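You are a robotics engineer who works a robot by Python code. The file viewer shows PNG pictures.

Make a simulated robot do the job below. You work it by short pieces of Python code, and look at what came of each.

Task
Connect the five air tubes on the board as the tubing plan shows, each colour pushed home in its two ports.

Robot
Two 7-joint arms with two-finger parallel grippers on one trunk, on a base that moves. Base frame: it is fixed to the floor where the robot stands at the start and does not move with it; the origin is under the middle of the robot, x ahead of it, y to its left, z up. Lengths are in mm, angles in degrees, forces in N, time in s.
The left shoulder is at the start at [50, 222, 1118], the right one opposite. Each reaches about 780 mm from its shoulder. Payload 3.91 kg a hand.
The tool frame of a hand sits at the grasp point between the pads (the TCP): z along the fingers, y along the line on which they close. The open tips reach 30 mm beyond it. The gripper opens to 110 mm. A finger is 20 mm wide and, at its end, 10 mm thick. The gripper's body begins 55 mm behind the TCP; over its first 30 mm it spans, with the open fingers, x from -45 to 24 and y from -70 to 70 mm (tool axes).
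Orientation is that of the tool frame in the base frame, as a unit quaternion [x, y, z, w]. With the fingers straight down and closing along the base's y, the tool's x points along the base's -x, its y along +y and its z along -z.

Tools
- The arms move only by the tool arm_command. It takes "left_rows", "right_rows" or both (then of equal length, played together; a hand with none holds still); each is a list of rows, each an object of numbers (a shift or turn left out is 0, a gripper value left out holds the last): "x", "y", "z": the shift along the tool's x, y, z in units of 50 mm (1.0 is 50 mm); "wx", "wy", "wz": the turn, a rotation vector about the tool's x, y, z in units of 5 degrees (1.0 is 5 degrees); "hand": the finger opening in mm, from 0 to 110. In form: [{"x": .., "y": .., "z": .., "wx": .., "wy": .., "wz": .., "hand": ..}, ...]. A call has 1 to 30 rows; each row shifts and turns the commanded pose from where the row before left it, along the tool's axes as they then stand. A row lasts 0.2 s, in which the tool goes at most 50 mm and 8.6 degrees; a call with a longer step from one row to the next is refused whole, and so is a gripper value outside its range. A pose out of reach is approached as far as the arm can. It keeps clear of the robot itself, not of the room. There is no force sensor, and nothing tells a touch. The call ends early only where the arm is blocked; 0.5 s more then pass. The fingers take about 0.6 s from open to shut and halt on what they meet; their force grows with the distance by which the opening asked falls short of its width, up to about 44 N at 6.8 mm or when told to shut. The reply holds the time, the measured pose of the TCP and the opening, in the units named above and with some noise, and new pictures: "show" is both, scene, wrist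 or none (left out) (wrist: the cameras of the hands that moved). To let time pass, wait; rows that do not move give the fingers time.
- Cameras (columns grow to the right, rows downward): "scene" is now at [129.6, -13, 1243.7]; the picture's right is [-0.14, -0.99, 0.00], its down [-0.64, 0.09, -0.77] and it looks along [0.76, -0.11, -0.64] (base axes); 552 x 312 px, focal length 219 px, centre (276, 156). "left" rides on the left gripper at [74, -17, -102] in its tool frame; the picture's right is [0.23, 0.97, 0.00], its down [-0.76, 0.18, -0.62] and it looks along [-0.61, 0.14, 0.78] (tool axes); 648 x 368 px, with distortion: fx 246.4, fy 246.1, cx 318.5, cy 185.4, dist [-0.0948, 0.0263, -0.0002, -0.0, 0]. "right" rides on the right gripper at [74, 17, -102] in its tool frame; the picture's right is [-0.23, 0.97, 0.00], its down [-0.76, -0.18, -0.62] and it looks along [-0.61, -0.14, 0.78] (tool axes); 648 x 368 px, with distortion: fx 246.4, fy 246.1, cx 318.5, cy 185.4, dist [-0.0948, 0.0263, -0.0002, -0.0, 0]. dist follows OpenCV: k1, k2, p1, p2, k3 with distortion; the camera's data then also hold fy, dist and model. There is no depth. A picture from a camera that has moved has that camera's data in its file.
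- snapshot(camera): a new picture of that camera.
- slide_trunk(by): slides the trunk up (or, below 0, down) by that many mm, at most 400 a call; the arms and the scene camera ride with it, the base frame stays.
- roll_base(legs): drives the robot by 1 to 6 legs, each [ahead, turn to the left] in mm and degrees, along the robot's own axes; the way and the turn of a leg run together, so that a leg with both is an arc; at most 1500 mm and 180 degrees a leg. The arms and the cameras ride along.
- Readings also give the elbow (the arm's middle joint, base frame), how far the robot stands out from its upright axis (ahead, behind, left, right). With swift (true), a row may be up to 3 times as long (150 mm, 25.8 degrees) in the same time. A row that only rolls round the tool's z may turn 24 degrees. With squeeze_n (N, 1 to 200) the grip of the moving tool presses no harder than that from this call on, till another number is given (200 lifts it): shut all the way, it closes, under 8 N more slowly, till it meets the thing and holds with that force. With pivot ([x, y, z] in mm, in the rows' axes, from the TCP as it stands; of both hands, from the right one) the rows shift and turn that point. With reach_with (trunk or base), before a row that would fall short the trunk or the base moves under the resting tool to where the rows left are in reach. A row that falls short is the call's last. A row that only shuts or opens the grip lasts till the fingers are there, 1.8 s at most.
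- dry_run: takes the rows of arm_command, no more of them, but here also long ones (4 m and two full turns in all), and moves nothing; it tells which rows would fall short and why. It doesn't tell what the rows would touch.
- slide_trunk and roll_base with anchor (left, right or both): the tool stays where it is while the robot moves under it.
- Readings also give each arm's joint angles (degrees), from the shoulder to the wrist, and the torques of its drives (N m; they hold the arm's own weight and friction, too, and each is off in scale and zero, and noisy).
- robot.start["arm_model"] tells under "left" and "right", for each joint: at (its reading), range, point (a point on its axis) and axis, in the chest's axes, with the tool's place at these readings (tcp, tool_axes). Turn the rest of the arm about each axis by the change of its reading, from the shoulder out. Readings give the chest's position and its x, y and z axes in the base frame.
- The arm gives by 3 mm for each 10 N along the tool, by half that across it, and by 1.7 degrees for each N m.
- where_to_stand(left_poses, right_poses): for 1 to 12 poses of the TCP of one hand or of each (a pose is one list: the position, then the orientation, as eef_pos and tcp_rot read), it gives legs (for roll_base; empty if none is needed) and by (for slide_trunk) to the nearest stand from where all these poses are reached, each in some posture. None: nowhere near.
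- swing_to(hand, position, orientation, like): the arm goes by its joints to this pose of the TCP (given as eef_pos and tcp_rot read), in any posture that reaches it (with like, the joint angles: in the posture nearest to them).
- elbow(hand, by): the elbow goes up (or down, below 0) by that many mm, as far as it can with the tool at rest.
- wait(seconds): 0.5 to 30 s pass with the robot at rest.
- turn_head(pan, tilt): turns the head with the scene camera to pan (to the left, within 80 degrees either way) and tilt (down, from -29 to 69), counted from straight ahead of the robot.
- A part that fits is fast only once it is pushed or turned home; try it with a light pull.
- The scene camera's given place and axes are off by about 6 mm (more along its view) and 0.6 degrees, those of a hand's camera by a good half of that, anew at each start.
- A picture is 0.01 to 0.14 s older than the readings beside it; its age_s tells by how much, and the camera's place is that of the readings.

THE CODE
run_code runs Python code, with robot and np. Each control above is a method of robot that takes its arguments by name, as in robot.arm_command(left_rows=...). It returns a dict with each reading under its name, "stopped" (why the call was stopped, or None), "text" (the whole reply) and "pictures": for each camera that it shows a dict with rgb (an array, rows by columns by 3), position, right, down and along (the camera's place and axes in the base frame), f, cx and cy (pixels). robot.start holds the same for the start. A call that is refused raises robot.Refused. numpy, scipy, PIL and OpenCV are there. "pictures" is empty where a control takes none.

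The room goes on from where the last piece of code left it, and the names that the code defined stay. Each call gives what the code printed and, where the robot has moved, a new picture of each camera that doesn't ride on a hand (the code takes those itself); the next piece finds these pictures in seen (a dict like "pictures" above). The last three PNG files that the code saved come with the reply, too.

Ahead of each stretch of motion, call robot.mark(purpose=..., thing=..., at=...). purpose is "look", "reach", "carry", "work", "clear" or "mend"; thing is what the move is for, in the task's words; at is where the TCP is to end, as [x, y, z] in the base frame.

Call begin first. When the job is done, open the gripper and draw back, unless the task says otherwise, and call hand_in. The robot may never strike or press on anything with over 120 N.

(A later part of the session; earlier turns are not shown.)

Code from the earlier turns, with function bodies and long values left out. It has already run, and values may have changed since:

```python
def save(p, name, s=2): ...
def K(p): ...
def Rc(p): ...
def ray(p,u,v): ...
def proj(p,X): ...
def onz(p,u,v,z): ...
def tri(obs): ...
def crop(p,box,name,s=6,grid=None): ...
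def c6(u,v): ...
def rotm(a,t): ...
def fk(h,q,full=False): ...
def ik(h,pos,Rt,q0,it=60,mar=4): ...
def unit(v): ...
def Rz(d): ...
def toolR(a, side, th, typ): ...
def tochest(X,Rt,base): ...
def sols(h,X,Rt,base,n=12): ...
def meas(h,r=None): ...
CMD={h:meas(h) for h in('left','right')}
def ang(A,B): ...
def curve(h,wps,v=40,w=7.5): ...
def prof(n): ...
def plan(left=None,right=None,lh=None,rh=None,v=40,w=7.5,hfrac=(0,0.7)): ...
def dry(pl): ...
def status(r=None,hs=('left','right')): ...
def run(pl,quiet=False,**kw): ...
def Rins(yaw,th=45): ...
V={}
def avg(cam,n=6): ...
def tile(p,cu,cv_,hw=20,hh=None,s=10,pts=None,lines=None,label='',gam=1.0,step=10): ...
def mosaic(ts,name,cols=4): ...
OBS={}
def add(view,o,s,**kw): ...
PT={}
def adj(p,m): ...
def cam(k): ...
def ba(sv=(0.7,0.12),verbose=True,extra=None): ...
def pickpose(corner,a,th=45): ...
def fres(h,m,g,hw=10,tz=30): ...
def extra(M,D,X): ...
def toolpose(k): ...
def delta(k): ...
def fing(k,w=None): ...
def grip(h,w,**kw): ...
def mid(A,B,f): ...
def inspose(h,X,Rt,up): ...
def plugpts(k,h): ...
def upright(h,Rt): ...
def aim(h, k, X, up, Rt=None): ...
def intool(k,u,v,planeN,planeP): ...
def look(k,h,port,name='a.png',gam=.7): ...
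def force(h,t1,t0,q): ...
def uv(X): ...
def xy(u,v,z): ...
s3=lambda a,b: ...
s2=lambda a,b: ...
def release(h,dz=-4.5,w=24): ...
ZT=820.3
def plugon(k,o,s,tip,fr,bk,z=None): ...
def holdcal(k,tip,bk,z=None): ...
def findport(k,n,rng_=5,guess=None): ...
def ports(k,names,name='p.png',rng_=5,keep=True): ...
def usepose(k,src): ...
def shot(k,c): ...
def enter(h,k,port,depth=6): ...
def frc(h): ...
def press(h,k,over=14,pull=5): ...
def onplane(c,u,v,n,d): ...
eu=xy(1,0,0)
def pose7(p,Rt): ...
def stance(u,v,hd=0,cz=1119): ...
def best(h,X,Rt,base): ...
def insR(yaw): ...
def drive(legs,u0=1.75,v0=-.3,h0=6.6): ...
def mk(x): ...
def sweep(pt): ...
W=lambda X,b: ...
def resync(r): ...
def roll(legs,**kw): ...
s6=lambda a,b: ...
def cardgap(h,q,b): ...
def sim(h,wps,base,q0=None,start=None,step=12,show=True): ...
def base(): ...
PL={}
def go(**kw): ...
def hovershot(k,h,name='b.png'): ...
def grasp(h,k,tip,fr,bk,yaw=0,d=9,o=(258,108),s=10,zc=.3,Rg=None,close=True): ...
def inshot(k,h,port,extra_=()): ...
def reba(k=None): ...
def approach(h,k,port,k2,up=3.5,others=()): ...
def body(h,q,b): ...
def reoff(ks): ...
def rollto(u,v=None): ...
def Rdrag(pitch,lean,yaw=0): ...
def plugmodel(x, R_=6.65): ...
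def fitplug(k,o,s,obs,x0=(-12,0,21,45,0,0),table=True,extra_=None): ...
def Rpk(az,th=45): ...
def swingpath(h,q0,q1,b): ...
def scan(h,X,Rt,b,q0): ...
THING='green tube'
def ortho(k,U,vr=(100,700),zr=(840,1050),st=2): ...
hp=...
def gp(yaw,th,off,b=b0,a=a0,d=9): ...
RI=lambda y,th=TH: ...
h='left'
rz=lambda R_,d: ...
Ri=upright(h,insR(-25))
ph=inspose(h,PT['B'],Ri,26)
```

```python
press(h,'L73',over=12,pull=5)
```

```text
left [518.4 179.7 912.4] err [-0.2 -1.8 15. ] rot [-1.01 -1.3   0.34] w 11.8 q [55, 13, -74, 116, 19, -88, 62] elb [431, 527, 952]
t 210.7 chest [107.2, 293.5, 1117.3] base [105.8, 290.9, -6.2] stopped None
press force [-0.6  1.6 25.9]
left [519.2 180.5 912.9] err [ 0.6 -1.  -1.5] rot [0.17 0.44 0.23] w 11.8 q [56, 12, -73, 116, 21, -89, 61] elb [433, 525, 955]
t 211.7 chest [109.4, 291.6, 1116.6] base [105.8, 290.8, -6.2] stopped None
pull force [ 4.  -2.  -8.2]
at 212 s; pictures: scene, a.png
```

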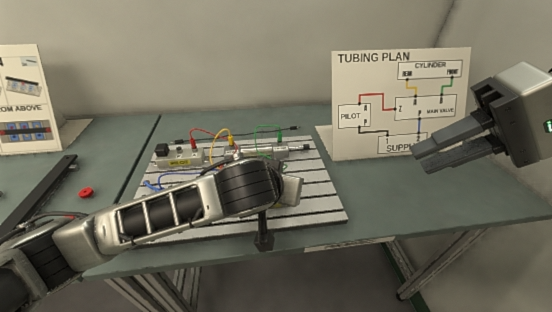

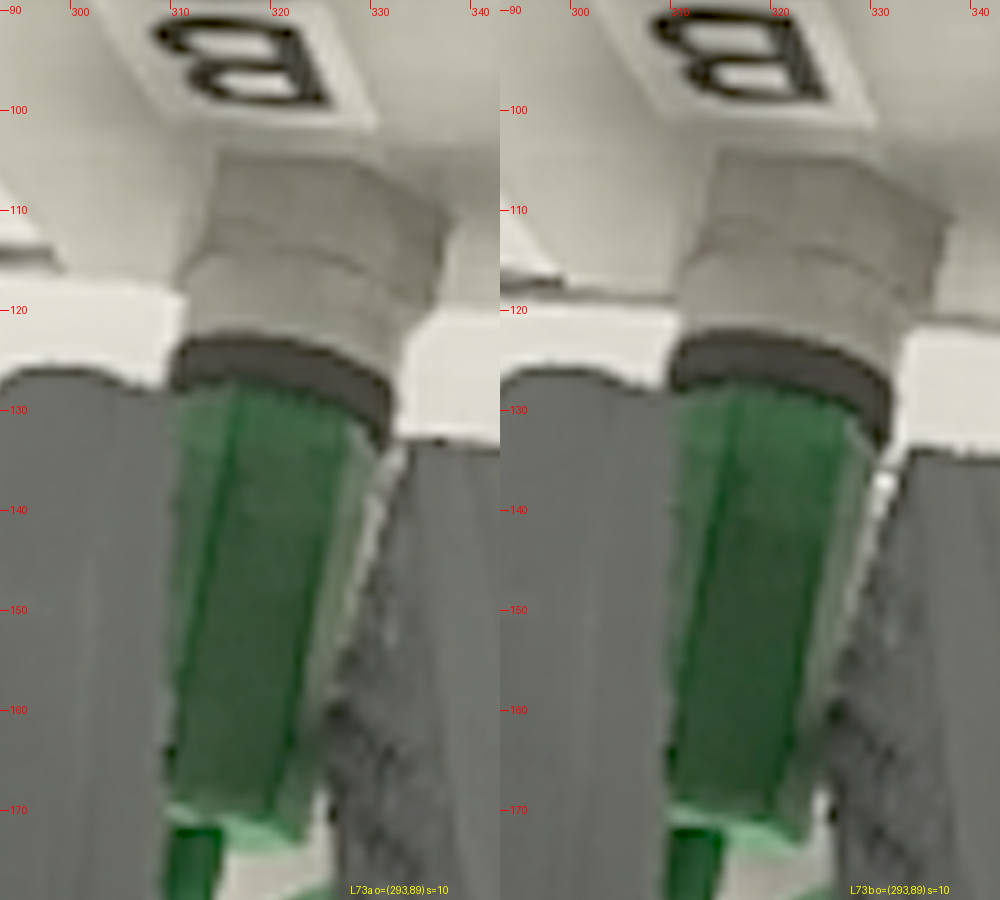

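```python
bK=xy(798.7,500.9,826);aK=unit(xy(792.8,539.3,0)-xy(798.7,500.9,0));PL['blkL']=(bK,aK)
p0,R0=CMD[h]
for ub in(240,210):
  for yw in(-12,-25):
    print('=== base',ub,'yaw',yw);Bm=stance(ub,302,0,1118);s_=xy(ub-76,0,0)
    pg,Rg=pickpose([*(bK+aK*6.5)[:2],ZT+.3],Rz(yw)@aK);pre=pg+xy(0,0,180)
    q,_=sim(h,[(p0-R0[:,2]*40+[0,0,12],R0),(xy(520,330,1040),mid(R0,Rg,.25)),(pre-s_,Rg)],base())
    Ri=insR(-20);ph=inspose(h,PT['pP'],Ri,26)
    q,_=sim(h,[(pg,Rg),(pg+[0,0,90],Rg),(xy(760,505,1010),mid(Rg,Ri,.55)),(ph+[0,0,40],Ri),(ph-[0,0,45],Ri)],Bm,q0=q,start=(pre,Rg))
    a2=Rz(-72)@eu;pg2,Rg2=pickpose(xy(817,228,ZT+.3),Rz(15)@a2)
    q,_=sim(h,[(ph+xy(-20,8,60),Ri),(xy(760,380,1050),rz(mid(Ri,insR(-57),.5),90)),(pg2+xy(-10,15,90),Rg2),(pg2,Rg2)],Bm,q0=q,start=(ph-[0,0,45],Ri))
```

```text
=== base 240 yaw -12
left [469. 253. 955.] [58, 13, -70, 124, 25, -98, 62] worst 0.0 elb [377. 573. 967.] card 219
left [ 520.  330. 1040.] [75, 17, -55, 109, 61, -110, 32] worst 0.0 elb [ 406.  599. 1055.] card 261
left [ 633.  493. 1029.] [108, 8, -115, 59, 82, -111, -52] worst 0.1 elb [ 410.  548. 1198.] card 307
left [797. 493. 849.] [88, 4, -121, 53, 76, -97, -43] worst 0.0 elb [ 588.  530. 1099.] card 253
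left [797. 493. 939.] [99, 8, -118, 60, 79, -104, -46] worst 0.0 elb [ 585.  547. 1154.] card 253
left [ 760.  505. 1010.] [107, 41, -99, 94, 87, -86, 0] worst 0.0 elb [ 519.  704. 1183.] card 263
left [663. 488. 991.] [97, 69, -96, 138, 55, -61, 59] worst 0.0 elb [ 415.  795. 1132.] card 368
left [663. 488. 906.] [84, 67, -103, 135, 34, -54, 67] worst 0.1 elb [ 422.  791. 1101.] card 377
left [ 643.  496. 1011.] [98, 72, -90, 140, 62, -64, 55] worst 5.4 elb [ 398.  802. 1132.] card 379
left [ 760.  380. 1050.] [107, 43, -98, 108, 79, -50, -56] worst 0.0 elb [ 511.  714. 1181.] card 290
left [799. 255. 939.] [97, 19, -109, 84, 90, -29, -168] worst 1.2 elb [ 576.  603. 1149.] card 177
left [809. 240. 849.] [91, 11, -120, 74, 90, -17, -168] worst 1.7 elb [ 586.  563. 1114.] card 145
=== base 240 yaw -25
left [469. 253. 955.] [58, 13, -70, 124, 25, -98, 62] worst 0.0 elb [377. 573. 967.] card 219
left [ 520.  330. 1040.] [76, 18, -56, 110, 60, -109, 30] worst 0.0 elb [ 405.  603. 1057.] card 261
left [ 630.  494. 1029.] [105, 15, -106, 72, 71, -111, -57] worst 0.1 elb [ 407.  585. 1188.] card 325
left [794. 494. 849.] [87, 12, -113, 67, 62, -97, -47] worst 0.0 elb [ 584.  569. 1094.] card 259
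left [794. 494. 939.] [96, 15, -109, 73, 67, -104, -51] worst 0.0 elb [ 581.  584. 1144.] card 259
left [ 760.  505. 1010.] [97, 42, -87, 97, 78, -91, -5] worst 0.0 elb [ 521.  711. 1149.] card 270
left [663. 488. 991.] [83, 69, -80, 138, 55, -65, 56] worst 0.0 elb [ 415.  795. 1105.] card 371
left [663. 488. 906.] [70, 68, -88, 135, 35, -57, 62] worst 0.1 elb [ 414.  792. 1075.] card 377
left [ 643.  496. 1011.] [84, 72, -75, 140, 62, -68, 53] worst 5.3 elb [ 401.  801. 1111.] card 379
left [ 760.  380. 1050.] [96, 44, -85, 108, 75, -58, -58] worst 0.0 elb [ 518.  715. 1145.] card 290
left [799. 255. 939.] [97, 19, -109, 84, 90, -29, -168] worst 1.2 elb [ 576.  603. 1149.] card 177
left [809. 240. 849.] [91, 11, -120, 74, 90, -17, -168] worst 1.7 elb [ 586.  563. 1114.] card 145
=== base 210 yaw -12
left [469. 253. 955.] [58, 13, -70, 124, 25, -98, 62] worst 0.0 elb [377. 573. 967.] card 219
left [ 520.  330. 1040.] [75, 17, -55, 109, 61, -110, 32] worst 0.0 elb [ 406.  599. 1055.] card 261
left [ 663.  493. 1029.] [103, 2, -111, 44, 75, -110, -61] worst 0.1 elb [ 416.  520. 1177.] card 293
left [797. 493. 849.] [84, -1, -116, 35, 71, -96, -54] worst 0.0 elb [ 554.  499. 1076.] card 253
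left [797. 493. 939.] [94, 3, -113, 45, 73, -104, -55] worst 0.0 elb [ 558.  522. 1132.] card 253
left [ 760.  505. 1010.] [101, 37, -92, 85, 83, -89, -5] worst 0.0 elb [ 505.  688. 1165.] card 263
left [663. 488. 991.] [89, 66, -87, 131, 56, -62, 54] worst 0.0 elb [ 400.  788. 1117.] card 368
left [663. 488. 906.] [77, 65, -94, 129, 38, -54, 61] worst 0.1 elb [ 402.  785. 1085.] card 377
left [ 643.  496. 1011.] [92, 70, -86, 135, 60, -64, 53] worst 0.0 elb [ 382.  796. 1124.] card 379
left [ 760.  380. 1050.] [102, 41, -93, 101, 81, -51, -62] worst 0.0 elb [ 494.  703. 1167.] card 290
left [799. 255. 939.] [90, 22, -98, 77, 80, -37, -168] worst 45.0 elb [ 544.  616. 1117.] card 183
left [809. 240. 849.] [85, 15, -106, 67, 77, -25, -168] worst 60.0 elb [ 550.  585. 1086.] card 194
=== base 210 yaw -25
left [469. 253. 955.] [58, 13, -70, 124, 25, -98, 62] worst 0.0 elb [377. 573. 967.] card 219
left [ 520.  330. 1040.] [76, 18, -56, 110, 60, -109, 30] worst 0.0 elb [ 405.  603. 1057.] card 261
left [ 660.  494. 1029.] [102, 11, -103, 61, 66, -109, -65] worst 0.1 elb [ 414.  564. 1174.] card 313
left [794. 494. 849.] [84, 8, -109, 55, 59, -95, -55] worst 0.0 elb [ 555.  548. 1079.] card 259
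left [794. 494. 939.] [93, 11, -106, 62, 62, -103, -58] worst 0.0 elb [ 555.  565. 1129.] card 259
left [ 760.  505. 1010.] [93, 38, -82, 88, 75, -93, -11] worst 0.0 elb [ 505.  694. 1136.] card 270
left [663. 488. 991.] [76, 65, -73, 131, 55, -66, 51] worst 0.0 elb [ 401.  786. 1090.] card 371
left [663. 488. 906.] [65, 64, -80, 129, 38, -57, 56] worst 0.1 elb [ 394.  784. 1059.] card 377
left [ 643.  496. 1011.] [79, 69, -71, 136, 60, -68, 51] worst 0.2 elb [ 385.  794. 1100.] card 379
left [ 760.  380. 1050.] [93, 40, -82, 101, 76, -58, -64] worst 0.0 elb [ 499.  702. 1134.] card 290
left [799. 255. 939.] [90, 22, -98, 77, 80, -37, -168] worst 45.0 elb [ 544.  616. 1117.] card 183
left [809. 240. 849.] [85, 15, -106, 67, 77, -25, -168] worst 60.0 elb [ 550.  585. 1086.] card 194
at 212 s; pictures: none, as the robot has not moved
```

```python
robot.mark(purpose='clear',thing=THING,at=(p0-R0[:,2]*40+[0,0,8]).tolist())
release(h,dz=-4,w=24)
go(left=[(CMD[h][0]-R0[:,2]*40+[0,0,14],None)],v=25)
shot('L74',h);save(V['L74'],'a.png')
THING='black tube'
pg,Rg=pickpose([*(bK+aK*6.5)[:2],ZT+.3],Rz(-16)@aK);pre=pg+xy(0,0,190);s_=xy(238-76,0,0)
robot.mark(purpose='reach',thing=THING,at=pg.tolist())
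go(left=[(xy(490,300,1030),mid(R0,Rg,.15)),(xy(560,410,1055),mid(R0,Rg,.6)),(pre-s_,Rg)],lh=28,v=38)
shot('S74','scene');save(V['S74'],'p.png',3)
```

```text
4 rows: every row is in reach
left [492.7 196.  955.1] err [-2.1 -1.   2.5] rot [-0.04  0.08  0.17] w 23.8 q [58, 12, -70, 124, 25, -98, 63] elb [443, 527, 967]
t 213.6 chest [108.9, 292.1, 1116.5] base [105.8, 290.8, -6.2] stopped None
17 rows: every row is in reach
left [ 685.2  415.1 1040.1] err [-1.2 -2.1  1.2] rot [0.12 0.52 0.28] w 27.9 q [112, 7, -121, 61, 88, -107, -55] elb [463, 496, 1218]
t 217.5 chest [108.9, 291.9, 1117.0] base [105.8, 290.8, -6.2] stopped None
at 217 s; pictures: scene, a.png, p.png
```

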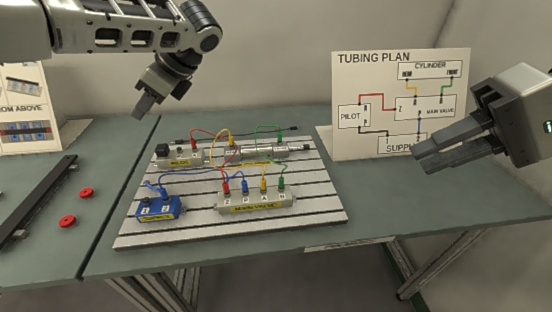

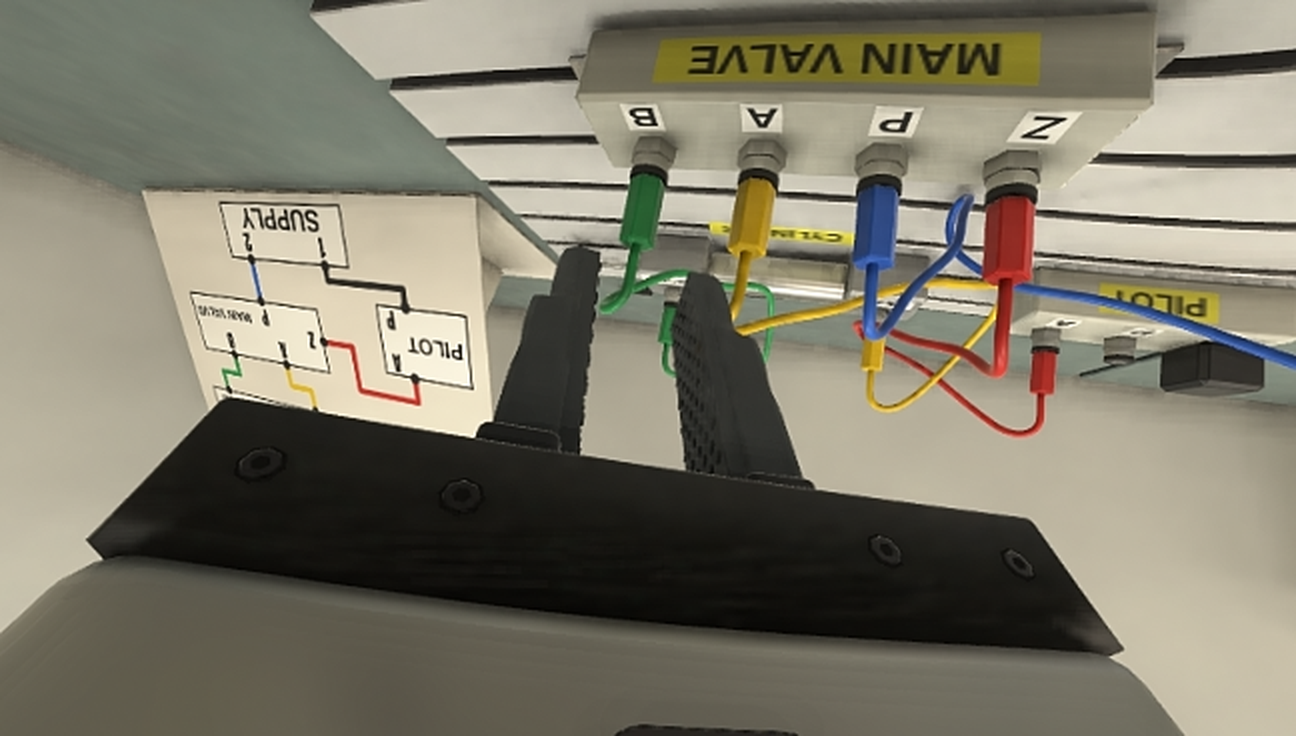

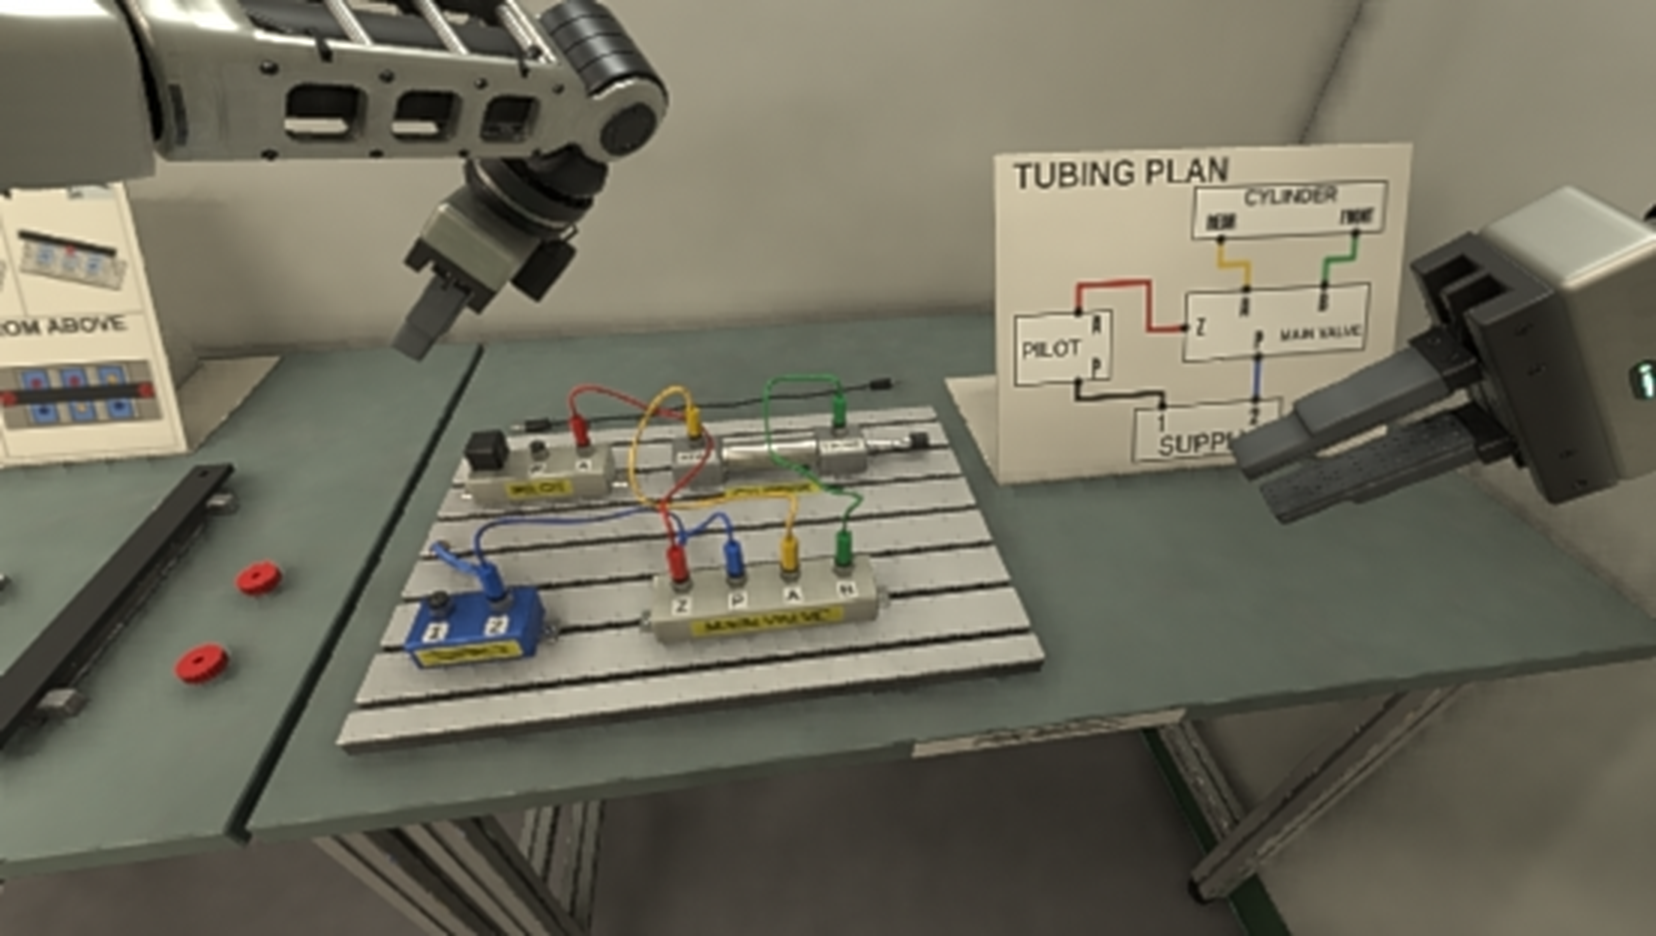

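```python
ks=rollto(238);print(ks);save(V[ks[0]],'a.png');shot('S75','scene')
# red loop: apex seen from two scene stands and the hand camera
print(uv(tri([(cam('S74'),590/3,387/3),(cam('L74'),1020/2,434/2)])[0]).round())
pg,Rg=pickpose([*(bK+aK*6.5)[:2],ZT+.3],Rz(-11)@aK)
print(np.array([uv(pg+Rg@p) for p in hp[:8]]).round())
sim(h,[(pg+xy(8,0,90),Rg),(pg+[0,0,28],Rg)],base())
```

```text
left [ 846.4  398.5 1038.7] err [-1.3 -1.6 -0.2] rot [0.08 0.22 0.06] w 27.9 q [112, 7, -121, 61, 88, -106, -54] elb [624, 477, 1220]
right [ 545.8  -22.3 1070.3] err [-2.   0.2  0.3] rot [ 0.44  0.31 -0.12] w 25.8 q [131, 100, -107, 129, -52, 76, -132] elb [245, -247, 1093]
t 219.2 chest [270.4, 273.8, 1117.3] base [268.5, 273.9, -6.1] stopped None
base uv [237.1 303.1   0. ] heading rel 0.5
offset [-1.6 -0.4  0. ] yaw 0.02
['Lr40', 'Rr40']
[684. 426. 936.]
[[736. 425. 856.]
 [736. 404. 877.]
 [852. 420. 856.]
 [851. 399. 877.]
 [738. 474. 905.]
 [737. 452. 926.]
 [854. 469. 905.]
 [853. 448. 926.]]
left [805. 493. 939.] [100, 3, -124, 53, 86, -101, -49] worst 0.1 elb [ 581.  527. 1158.] card 253
left [797. 493. 877.] [94, 2, -126, 52, 84, -96, -44] worst 0.0 elb [ 583.  524. 1125.] card 253
at 219 s; pictures: scene, a.png
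```

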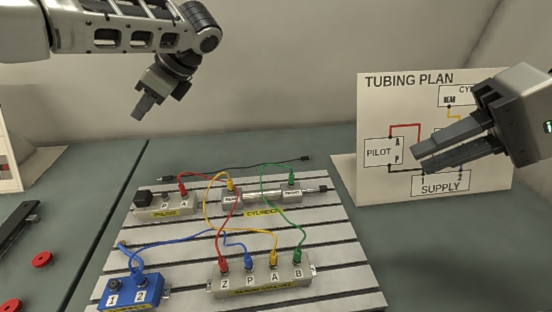

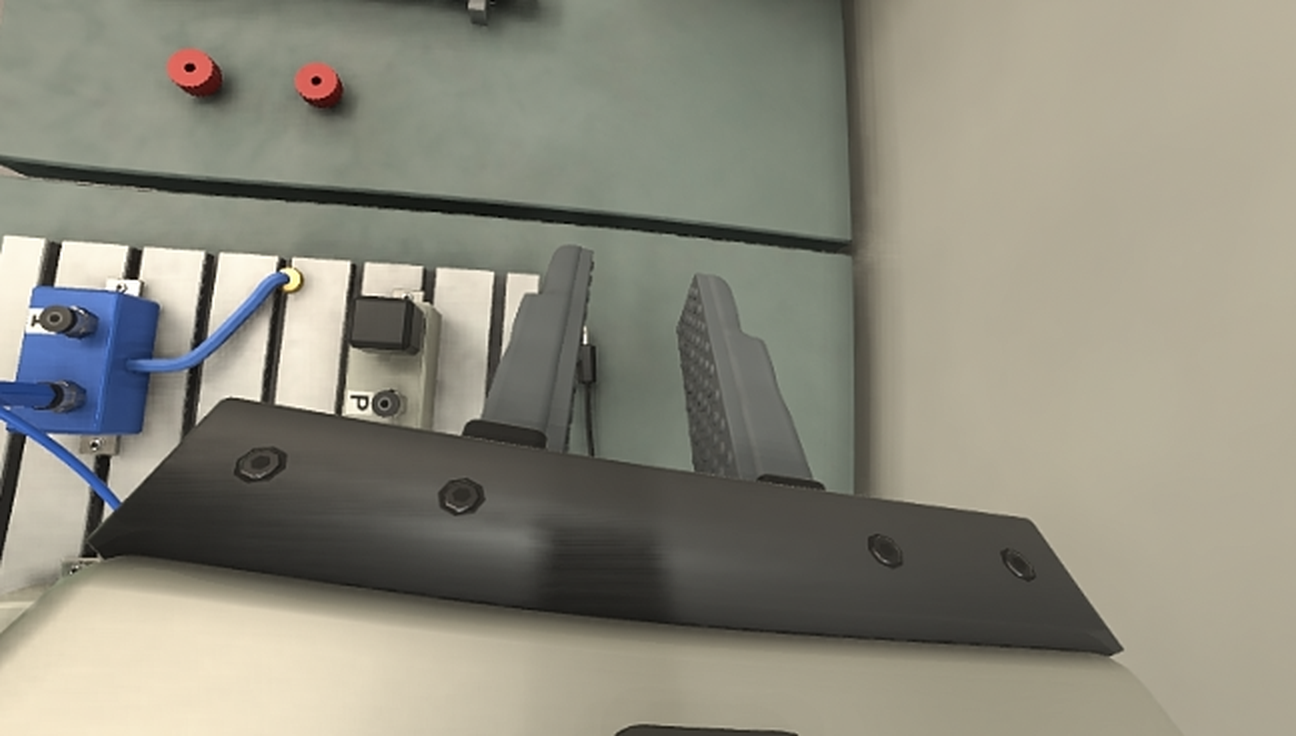

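```python
go(left=[(pg+xy(5,0,90),Rg),(pg+[0,0,28],Rg)],v=32)
shot('L76',h);tile(V['L76'],318,158,60,50,10,lines=fing('L76'),gam=.6,label='L76').save('b.png');save(V['L76'],'a.png')
```

```text
7 rows: every row is in reach
left [848.5 395.3 877.8] err [-0.1 -3.   0.9] rot [0.15 0.23 0.01] w 27.9 q [93, 2, -125, 52, 83, -98, -45] elb [641, 449, 1124]
t 221.6 chest [272.2, 274.4, 1116.8] base [272.3, 272.9, -6.2] stopped None
at 222 s; pictures: scene, b.png, a.png
```

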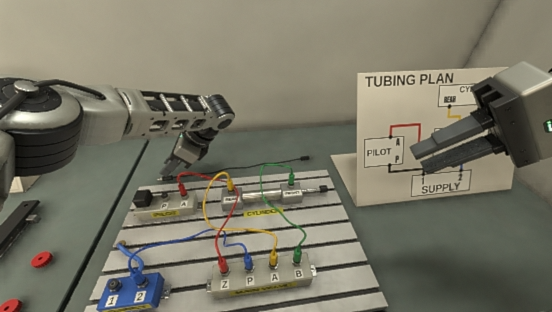

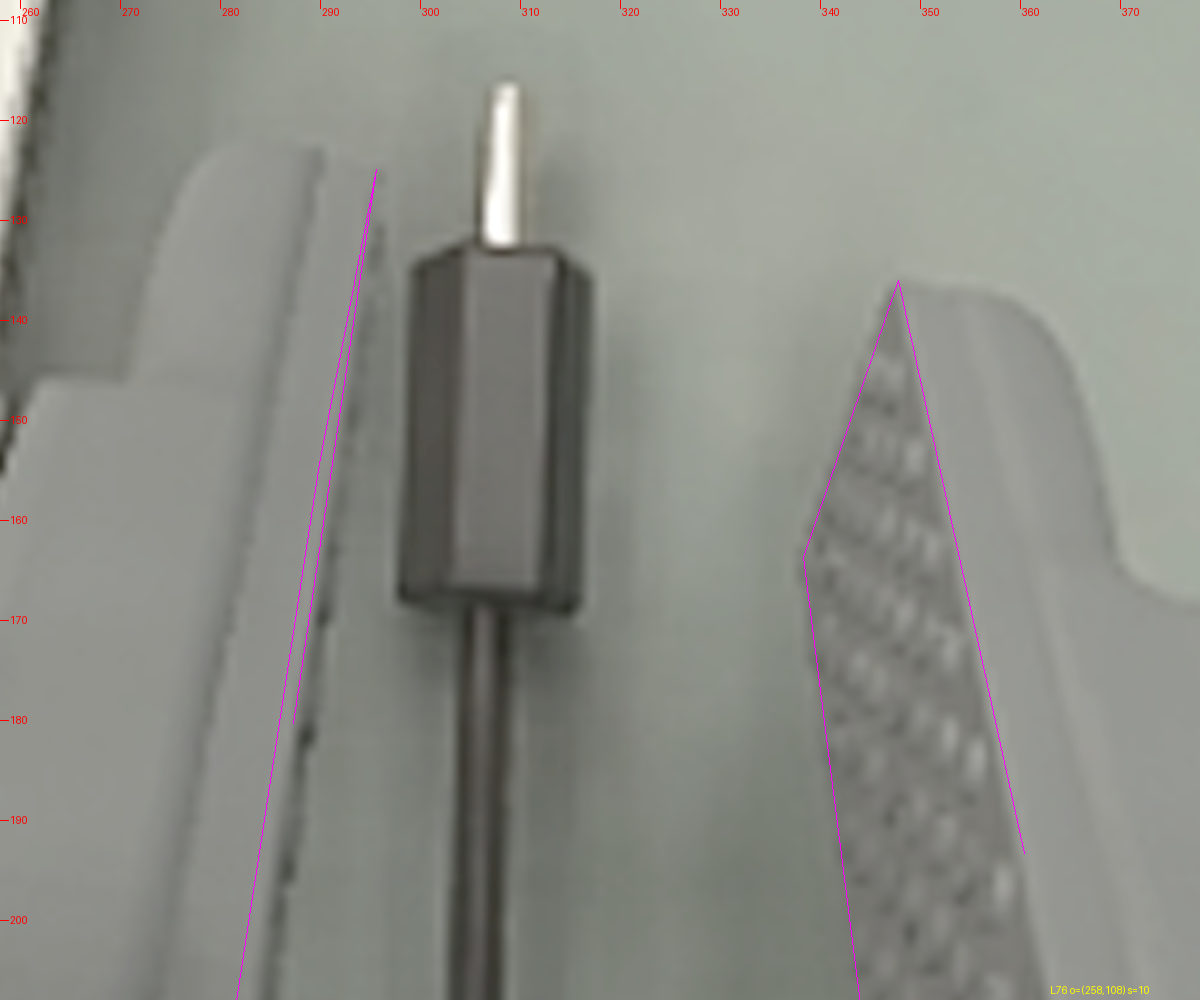

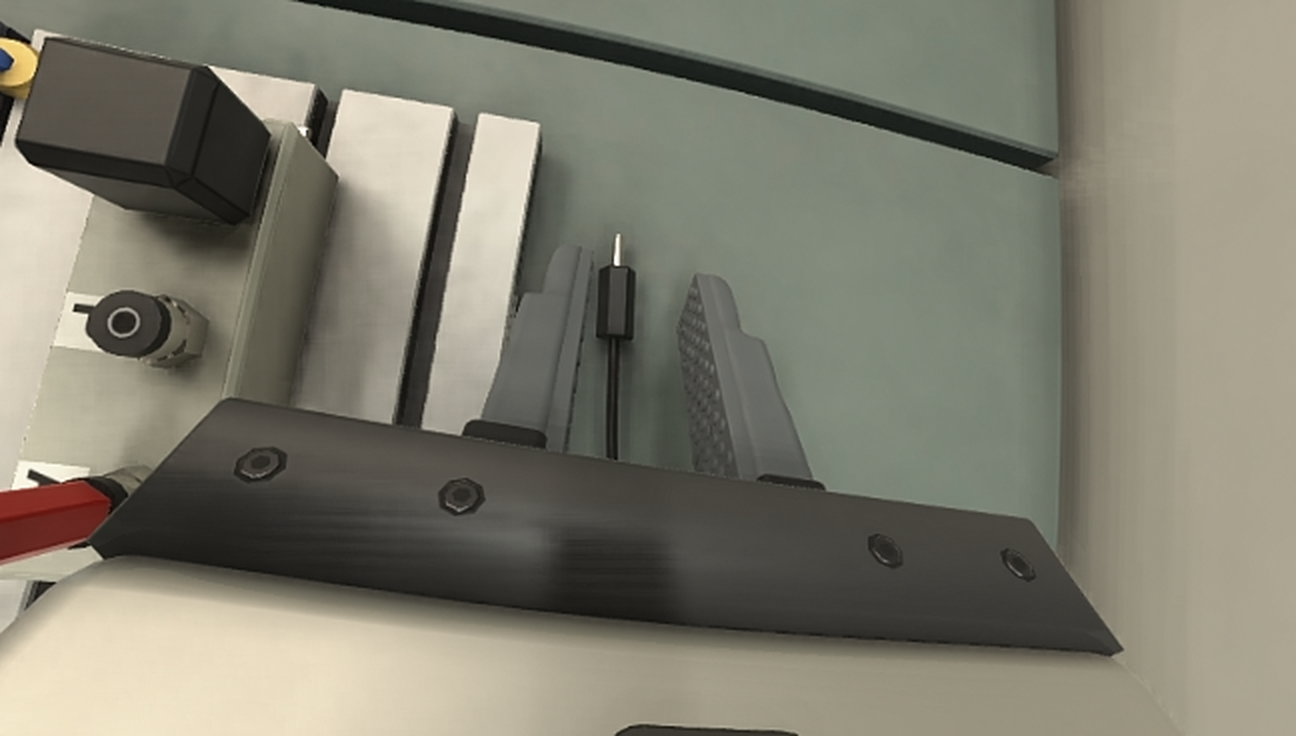

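```python
ports('L76',['pP'],rng_=8);reba('L76');print(uv(PT['pP']).round(1))
grasp(h,'L76',(510,88),(501,275),(489,605),yaw=-7,d=8)
```

```text
pP [ 61.3 160.7] score 91.2 d [-1.  -5.2]
L76 [ 0.06  1.5   0.18 -0.05  0.01 -0.06]
[685.7 480.6 881.2]
tip [849.9 445.2 825.9] back [848.9 407.8 825.9] sleeve 23.6 stem 13.9 dir 88.4
delta [-0.  -2.6 -0. ]
4 rows: every row is in reach
left [846.4 401.3 850.5] err [-0.6 -2.3  1.6] rot [0.11 0.23 0.17] w 27.9 q [90, 2, -125, 50, 82, -96, -44] elb [640, 453, 1105]
t 222.7 chest [272.3, 274.4, 1116.8] base [272.3, 272.9, -6.2] stopped None
left [846.5 401.2 850.6] err [-0.5 -2.4  1.7] rot [0.11 0.23 0.17] w 11.5 q [90, 2, -125, 50, 82, -96, -44] elb [640, 453, 1105]
t 223.3 chest [272.2, 274.4, 1116.8] base [272.3, 272.9, -6.2] stopped None
at 223 s; pictures: scene, p.png, b.png
```

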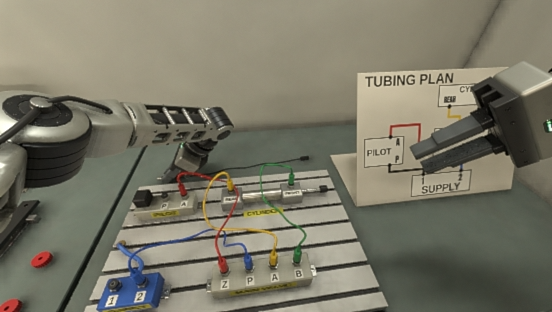

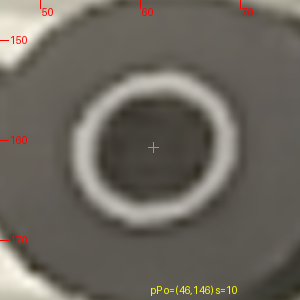

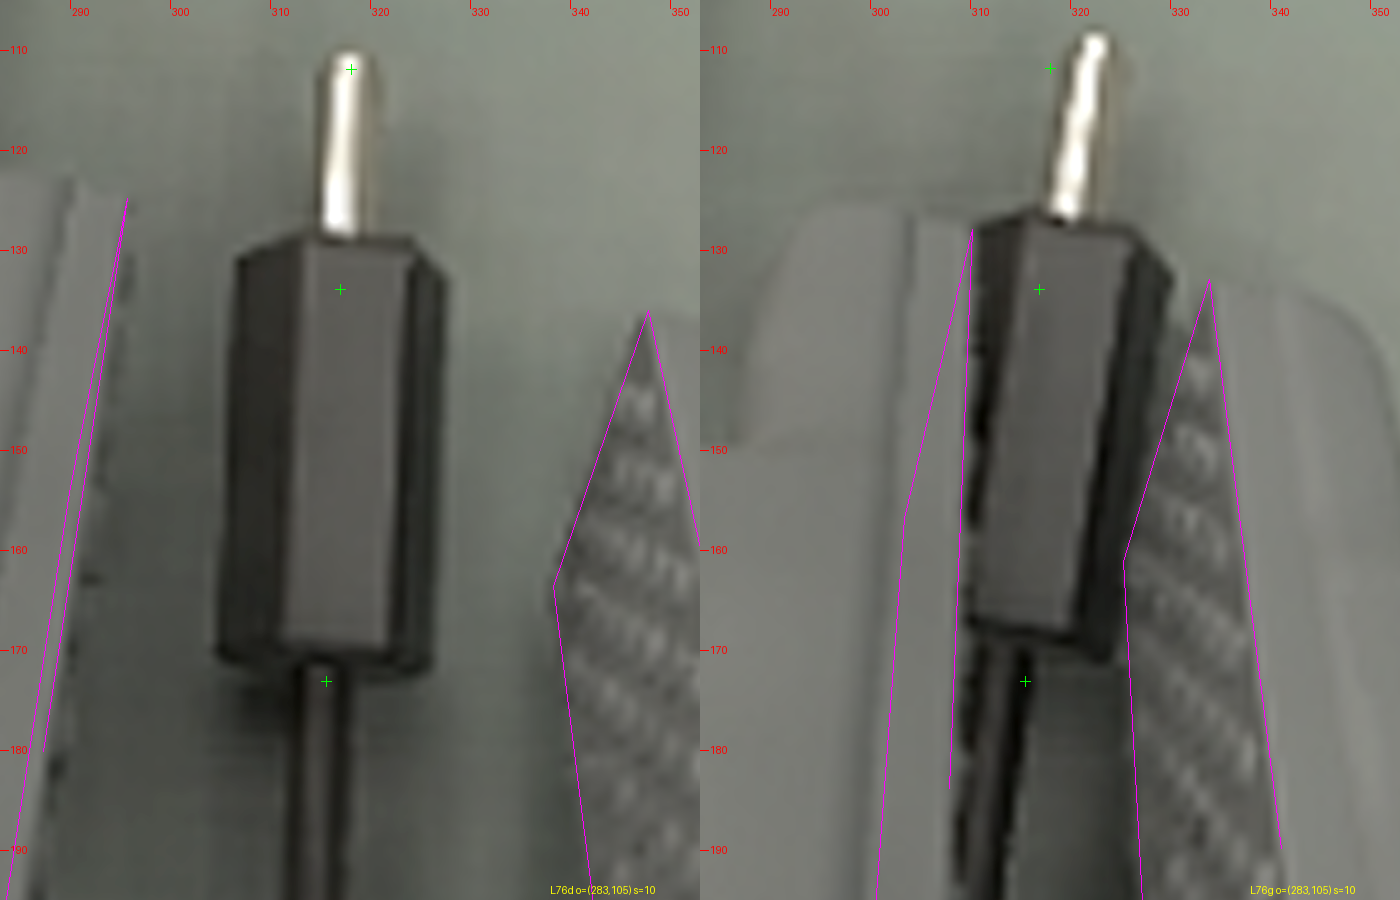

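```python
holdcal('L76g',(323.4,108.9),(314.0,169.2),z=ZT+5.1)
pg,Rg=CMD[h];Ri=upright(h,insR(-20));ph=inspose(h,PT['pP'],Ri,26)
wp=[(pg+xy(3,5,80),Rg),(xy(765,520,1000),mid(Rg,Ri,.55)),(ph+xy(15,6,45),Ri),(ph,Ri)]
sim(h,wp,base())
print('camera at',uv(ph+Ri@[74,-17,-102]).round())
robot.mark(purpose='carry',thing=THING,at=ph.tolist())
go(left=wp,v=34)
shot('S77','scene');inshot('L77',h,'pP')
```

```text
TIP [14.85 -0.1  49.21] back [-11.9    0.25  22.4 ] len 37.9 [ 0.706 -0.009  0.708]
left [798. 503. 929.] [100, 6, -123, 58, 84, -101, -46] worst 0.1 elb [ 583.  543. 1156.] card 261
left [ 765.  520. 1000.] [111, 40, -107, 93, 90, -81, -2] worst 0.0 elb [ 512.  706. 1196.] card 273
left [678. 495. 998.] [106, 67, -104, 134, 58, -58, 58] worst 0.0 elb [ 416.  794. 1149.] card 380
left [663. 489. 953.] [99, 67, -107, 137, 45, -56, 65] worst 0.0 elb [ 419.  793. 1132.] card 383
camera at [540. 515. 972.]
20 rows: every row is in reach
left [715.6 406.3 954.9] err [ 1.  -2.9  2.4] rot [-0.02  0.1   0.02] w 11.5 q [101, 66, -110, 137, 45, -56, 66] elb [509, 736, 1142]
t 227.8 chest [271.2, 274.2, 1118.2] base [272.3, 272.9, -6.2] stopped None
pP [331.6  69.6] score 67.7 d [0.4 0.2]
at 228 s; pictures: scene, a.png, b.png, p.png
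```

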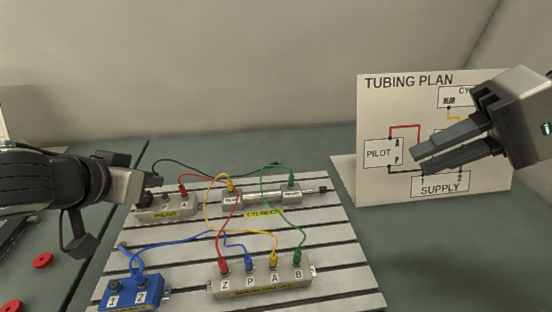

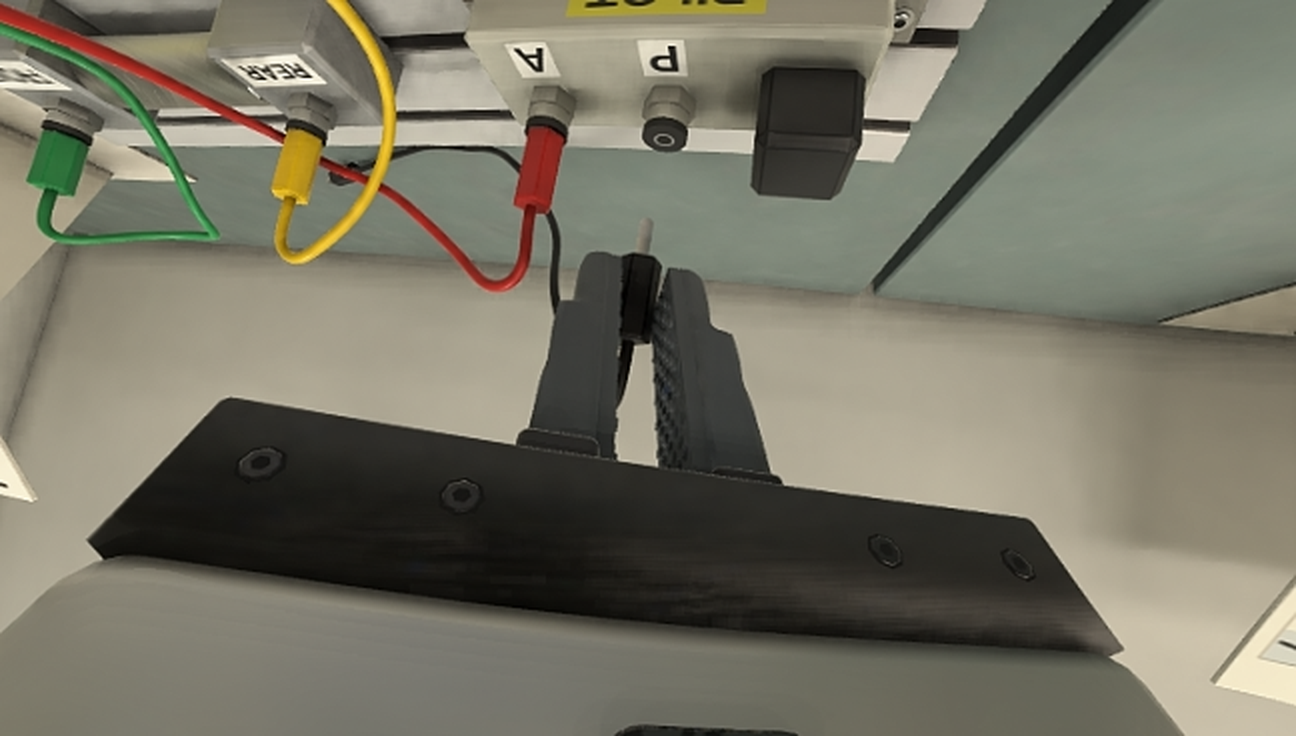

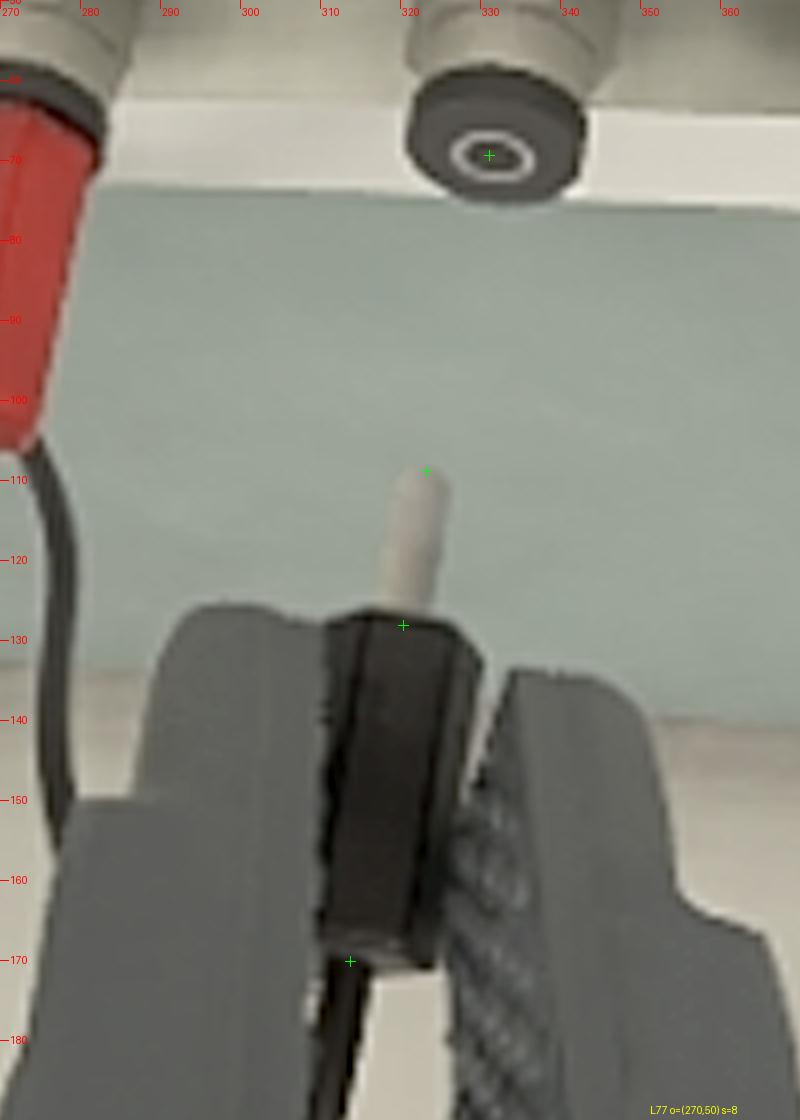

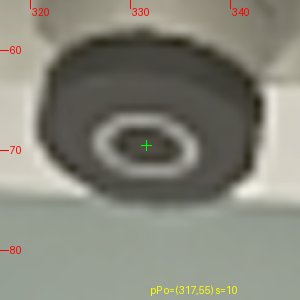

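```python
OBS[('L77','pP')]=(331.6,69.6);V['L77']['sv']=(1.0,.25);reba('L77')
approach(h,'L77','pP','L78');save(V['L78'],'a.png')
```

```text
L77 [-0.14 -0.07 -0.03  0.01 -0.02 -0.01]
3 rows: every row is in reach
left [715.1 408.2 930.6] err [ 0.2 -2.2  1.6] rot [-0.01  0.15  0.02] w 11.5 q [97, 66, -111, 136, 39, -54, 69] elb [510, 735, 1126]
t 228.7 chest [271.2, 274.2, 1118.1] base [272.3, 272.9, -6.2] stopped None
tip - port [0.2 0.2 3.2] torques [7.8, -1.49, 7.41, 0.74, -0.66, 0.35, 0.02]
pP [324.5 103. ] score 35.6 d [ 0.8 -0.9]
L78 [-0.3   0.32  0.12 -0.03 -0.02 -0.01]
tip-port [ 0.31 -0.18  3.7 ]
at 229 s; pictures: scene, b.png, p.png, a.png
```

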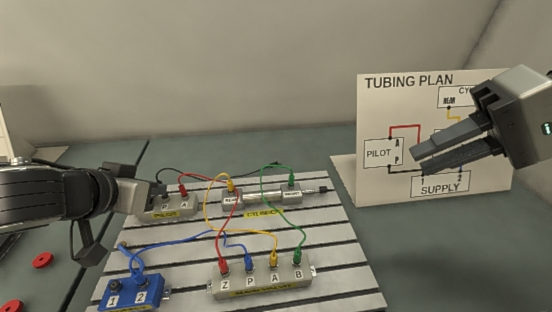

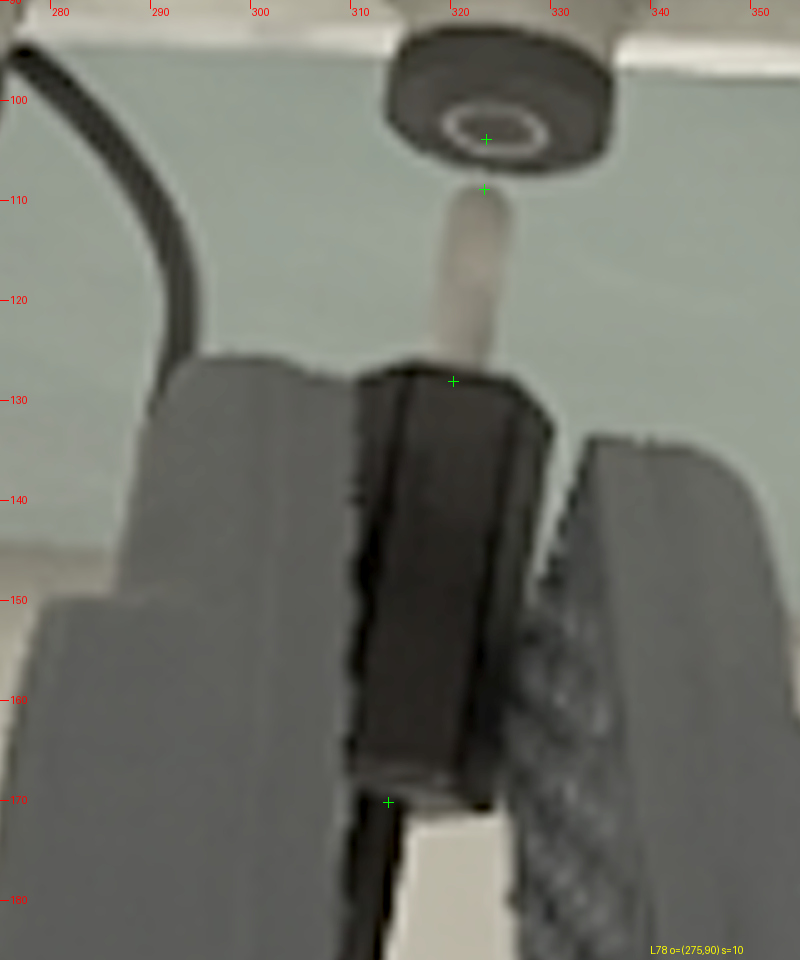

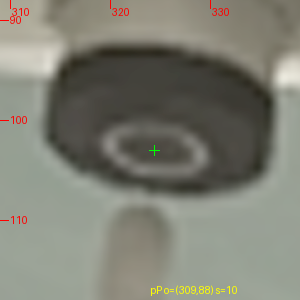

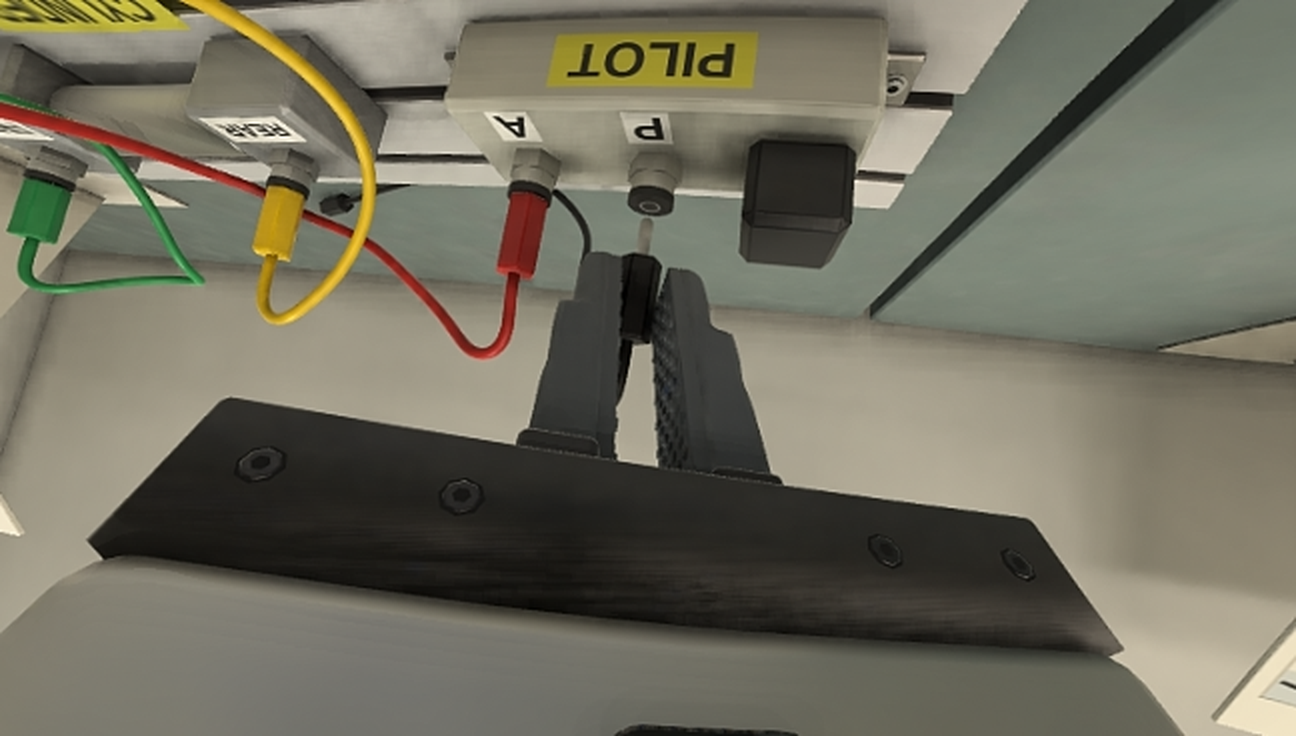

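```python
enter(h,'L78','pP');look('L79',h,'pP','b.png');print(frc(h));save(V['L79'],'a.png')
```

```text
tip-port [ 0.31 -0.18  3.7 ]
left [715.2 407.3 921.7] err [ 0.6 -3.3  2.4] rot [ 0.01 -0.23  0.06] w 11.5 q [95, 66, -111, 136, 36, -54, 70] elb [513, 734, 1124]
t 230.0 chest [270.8, 274.2, 1118.1] base [272.3, 272.9, -6.2] stopped None
tip - port [ 0.4  0.  -5.8] torques [6.52, -1.58, 5.57, 0.34, 0.06, 0.18, -0.05]
[-0.6  0.1  4.4]
at 230 s; pictures: scene, b.png, a.png
```

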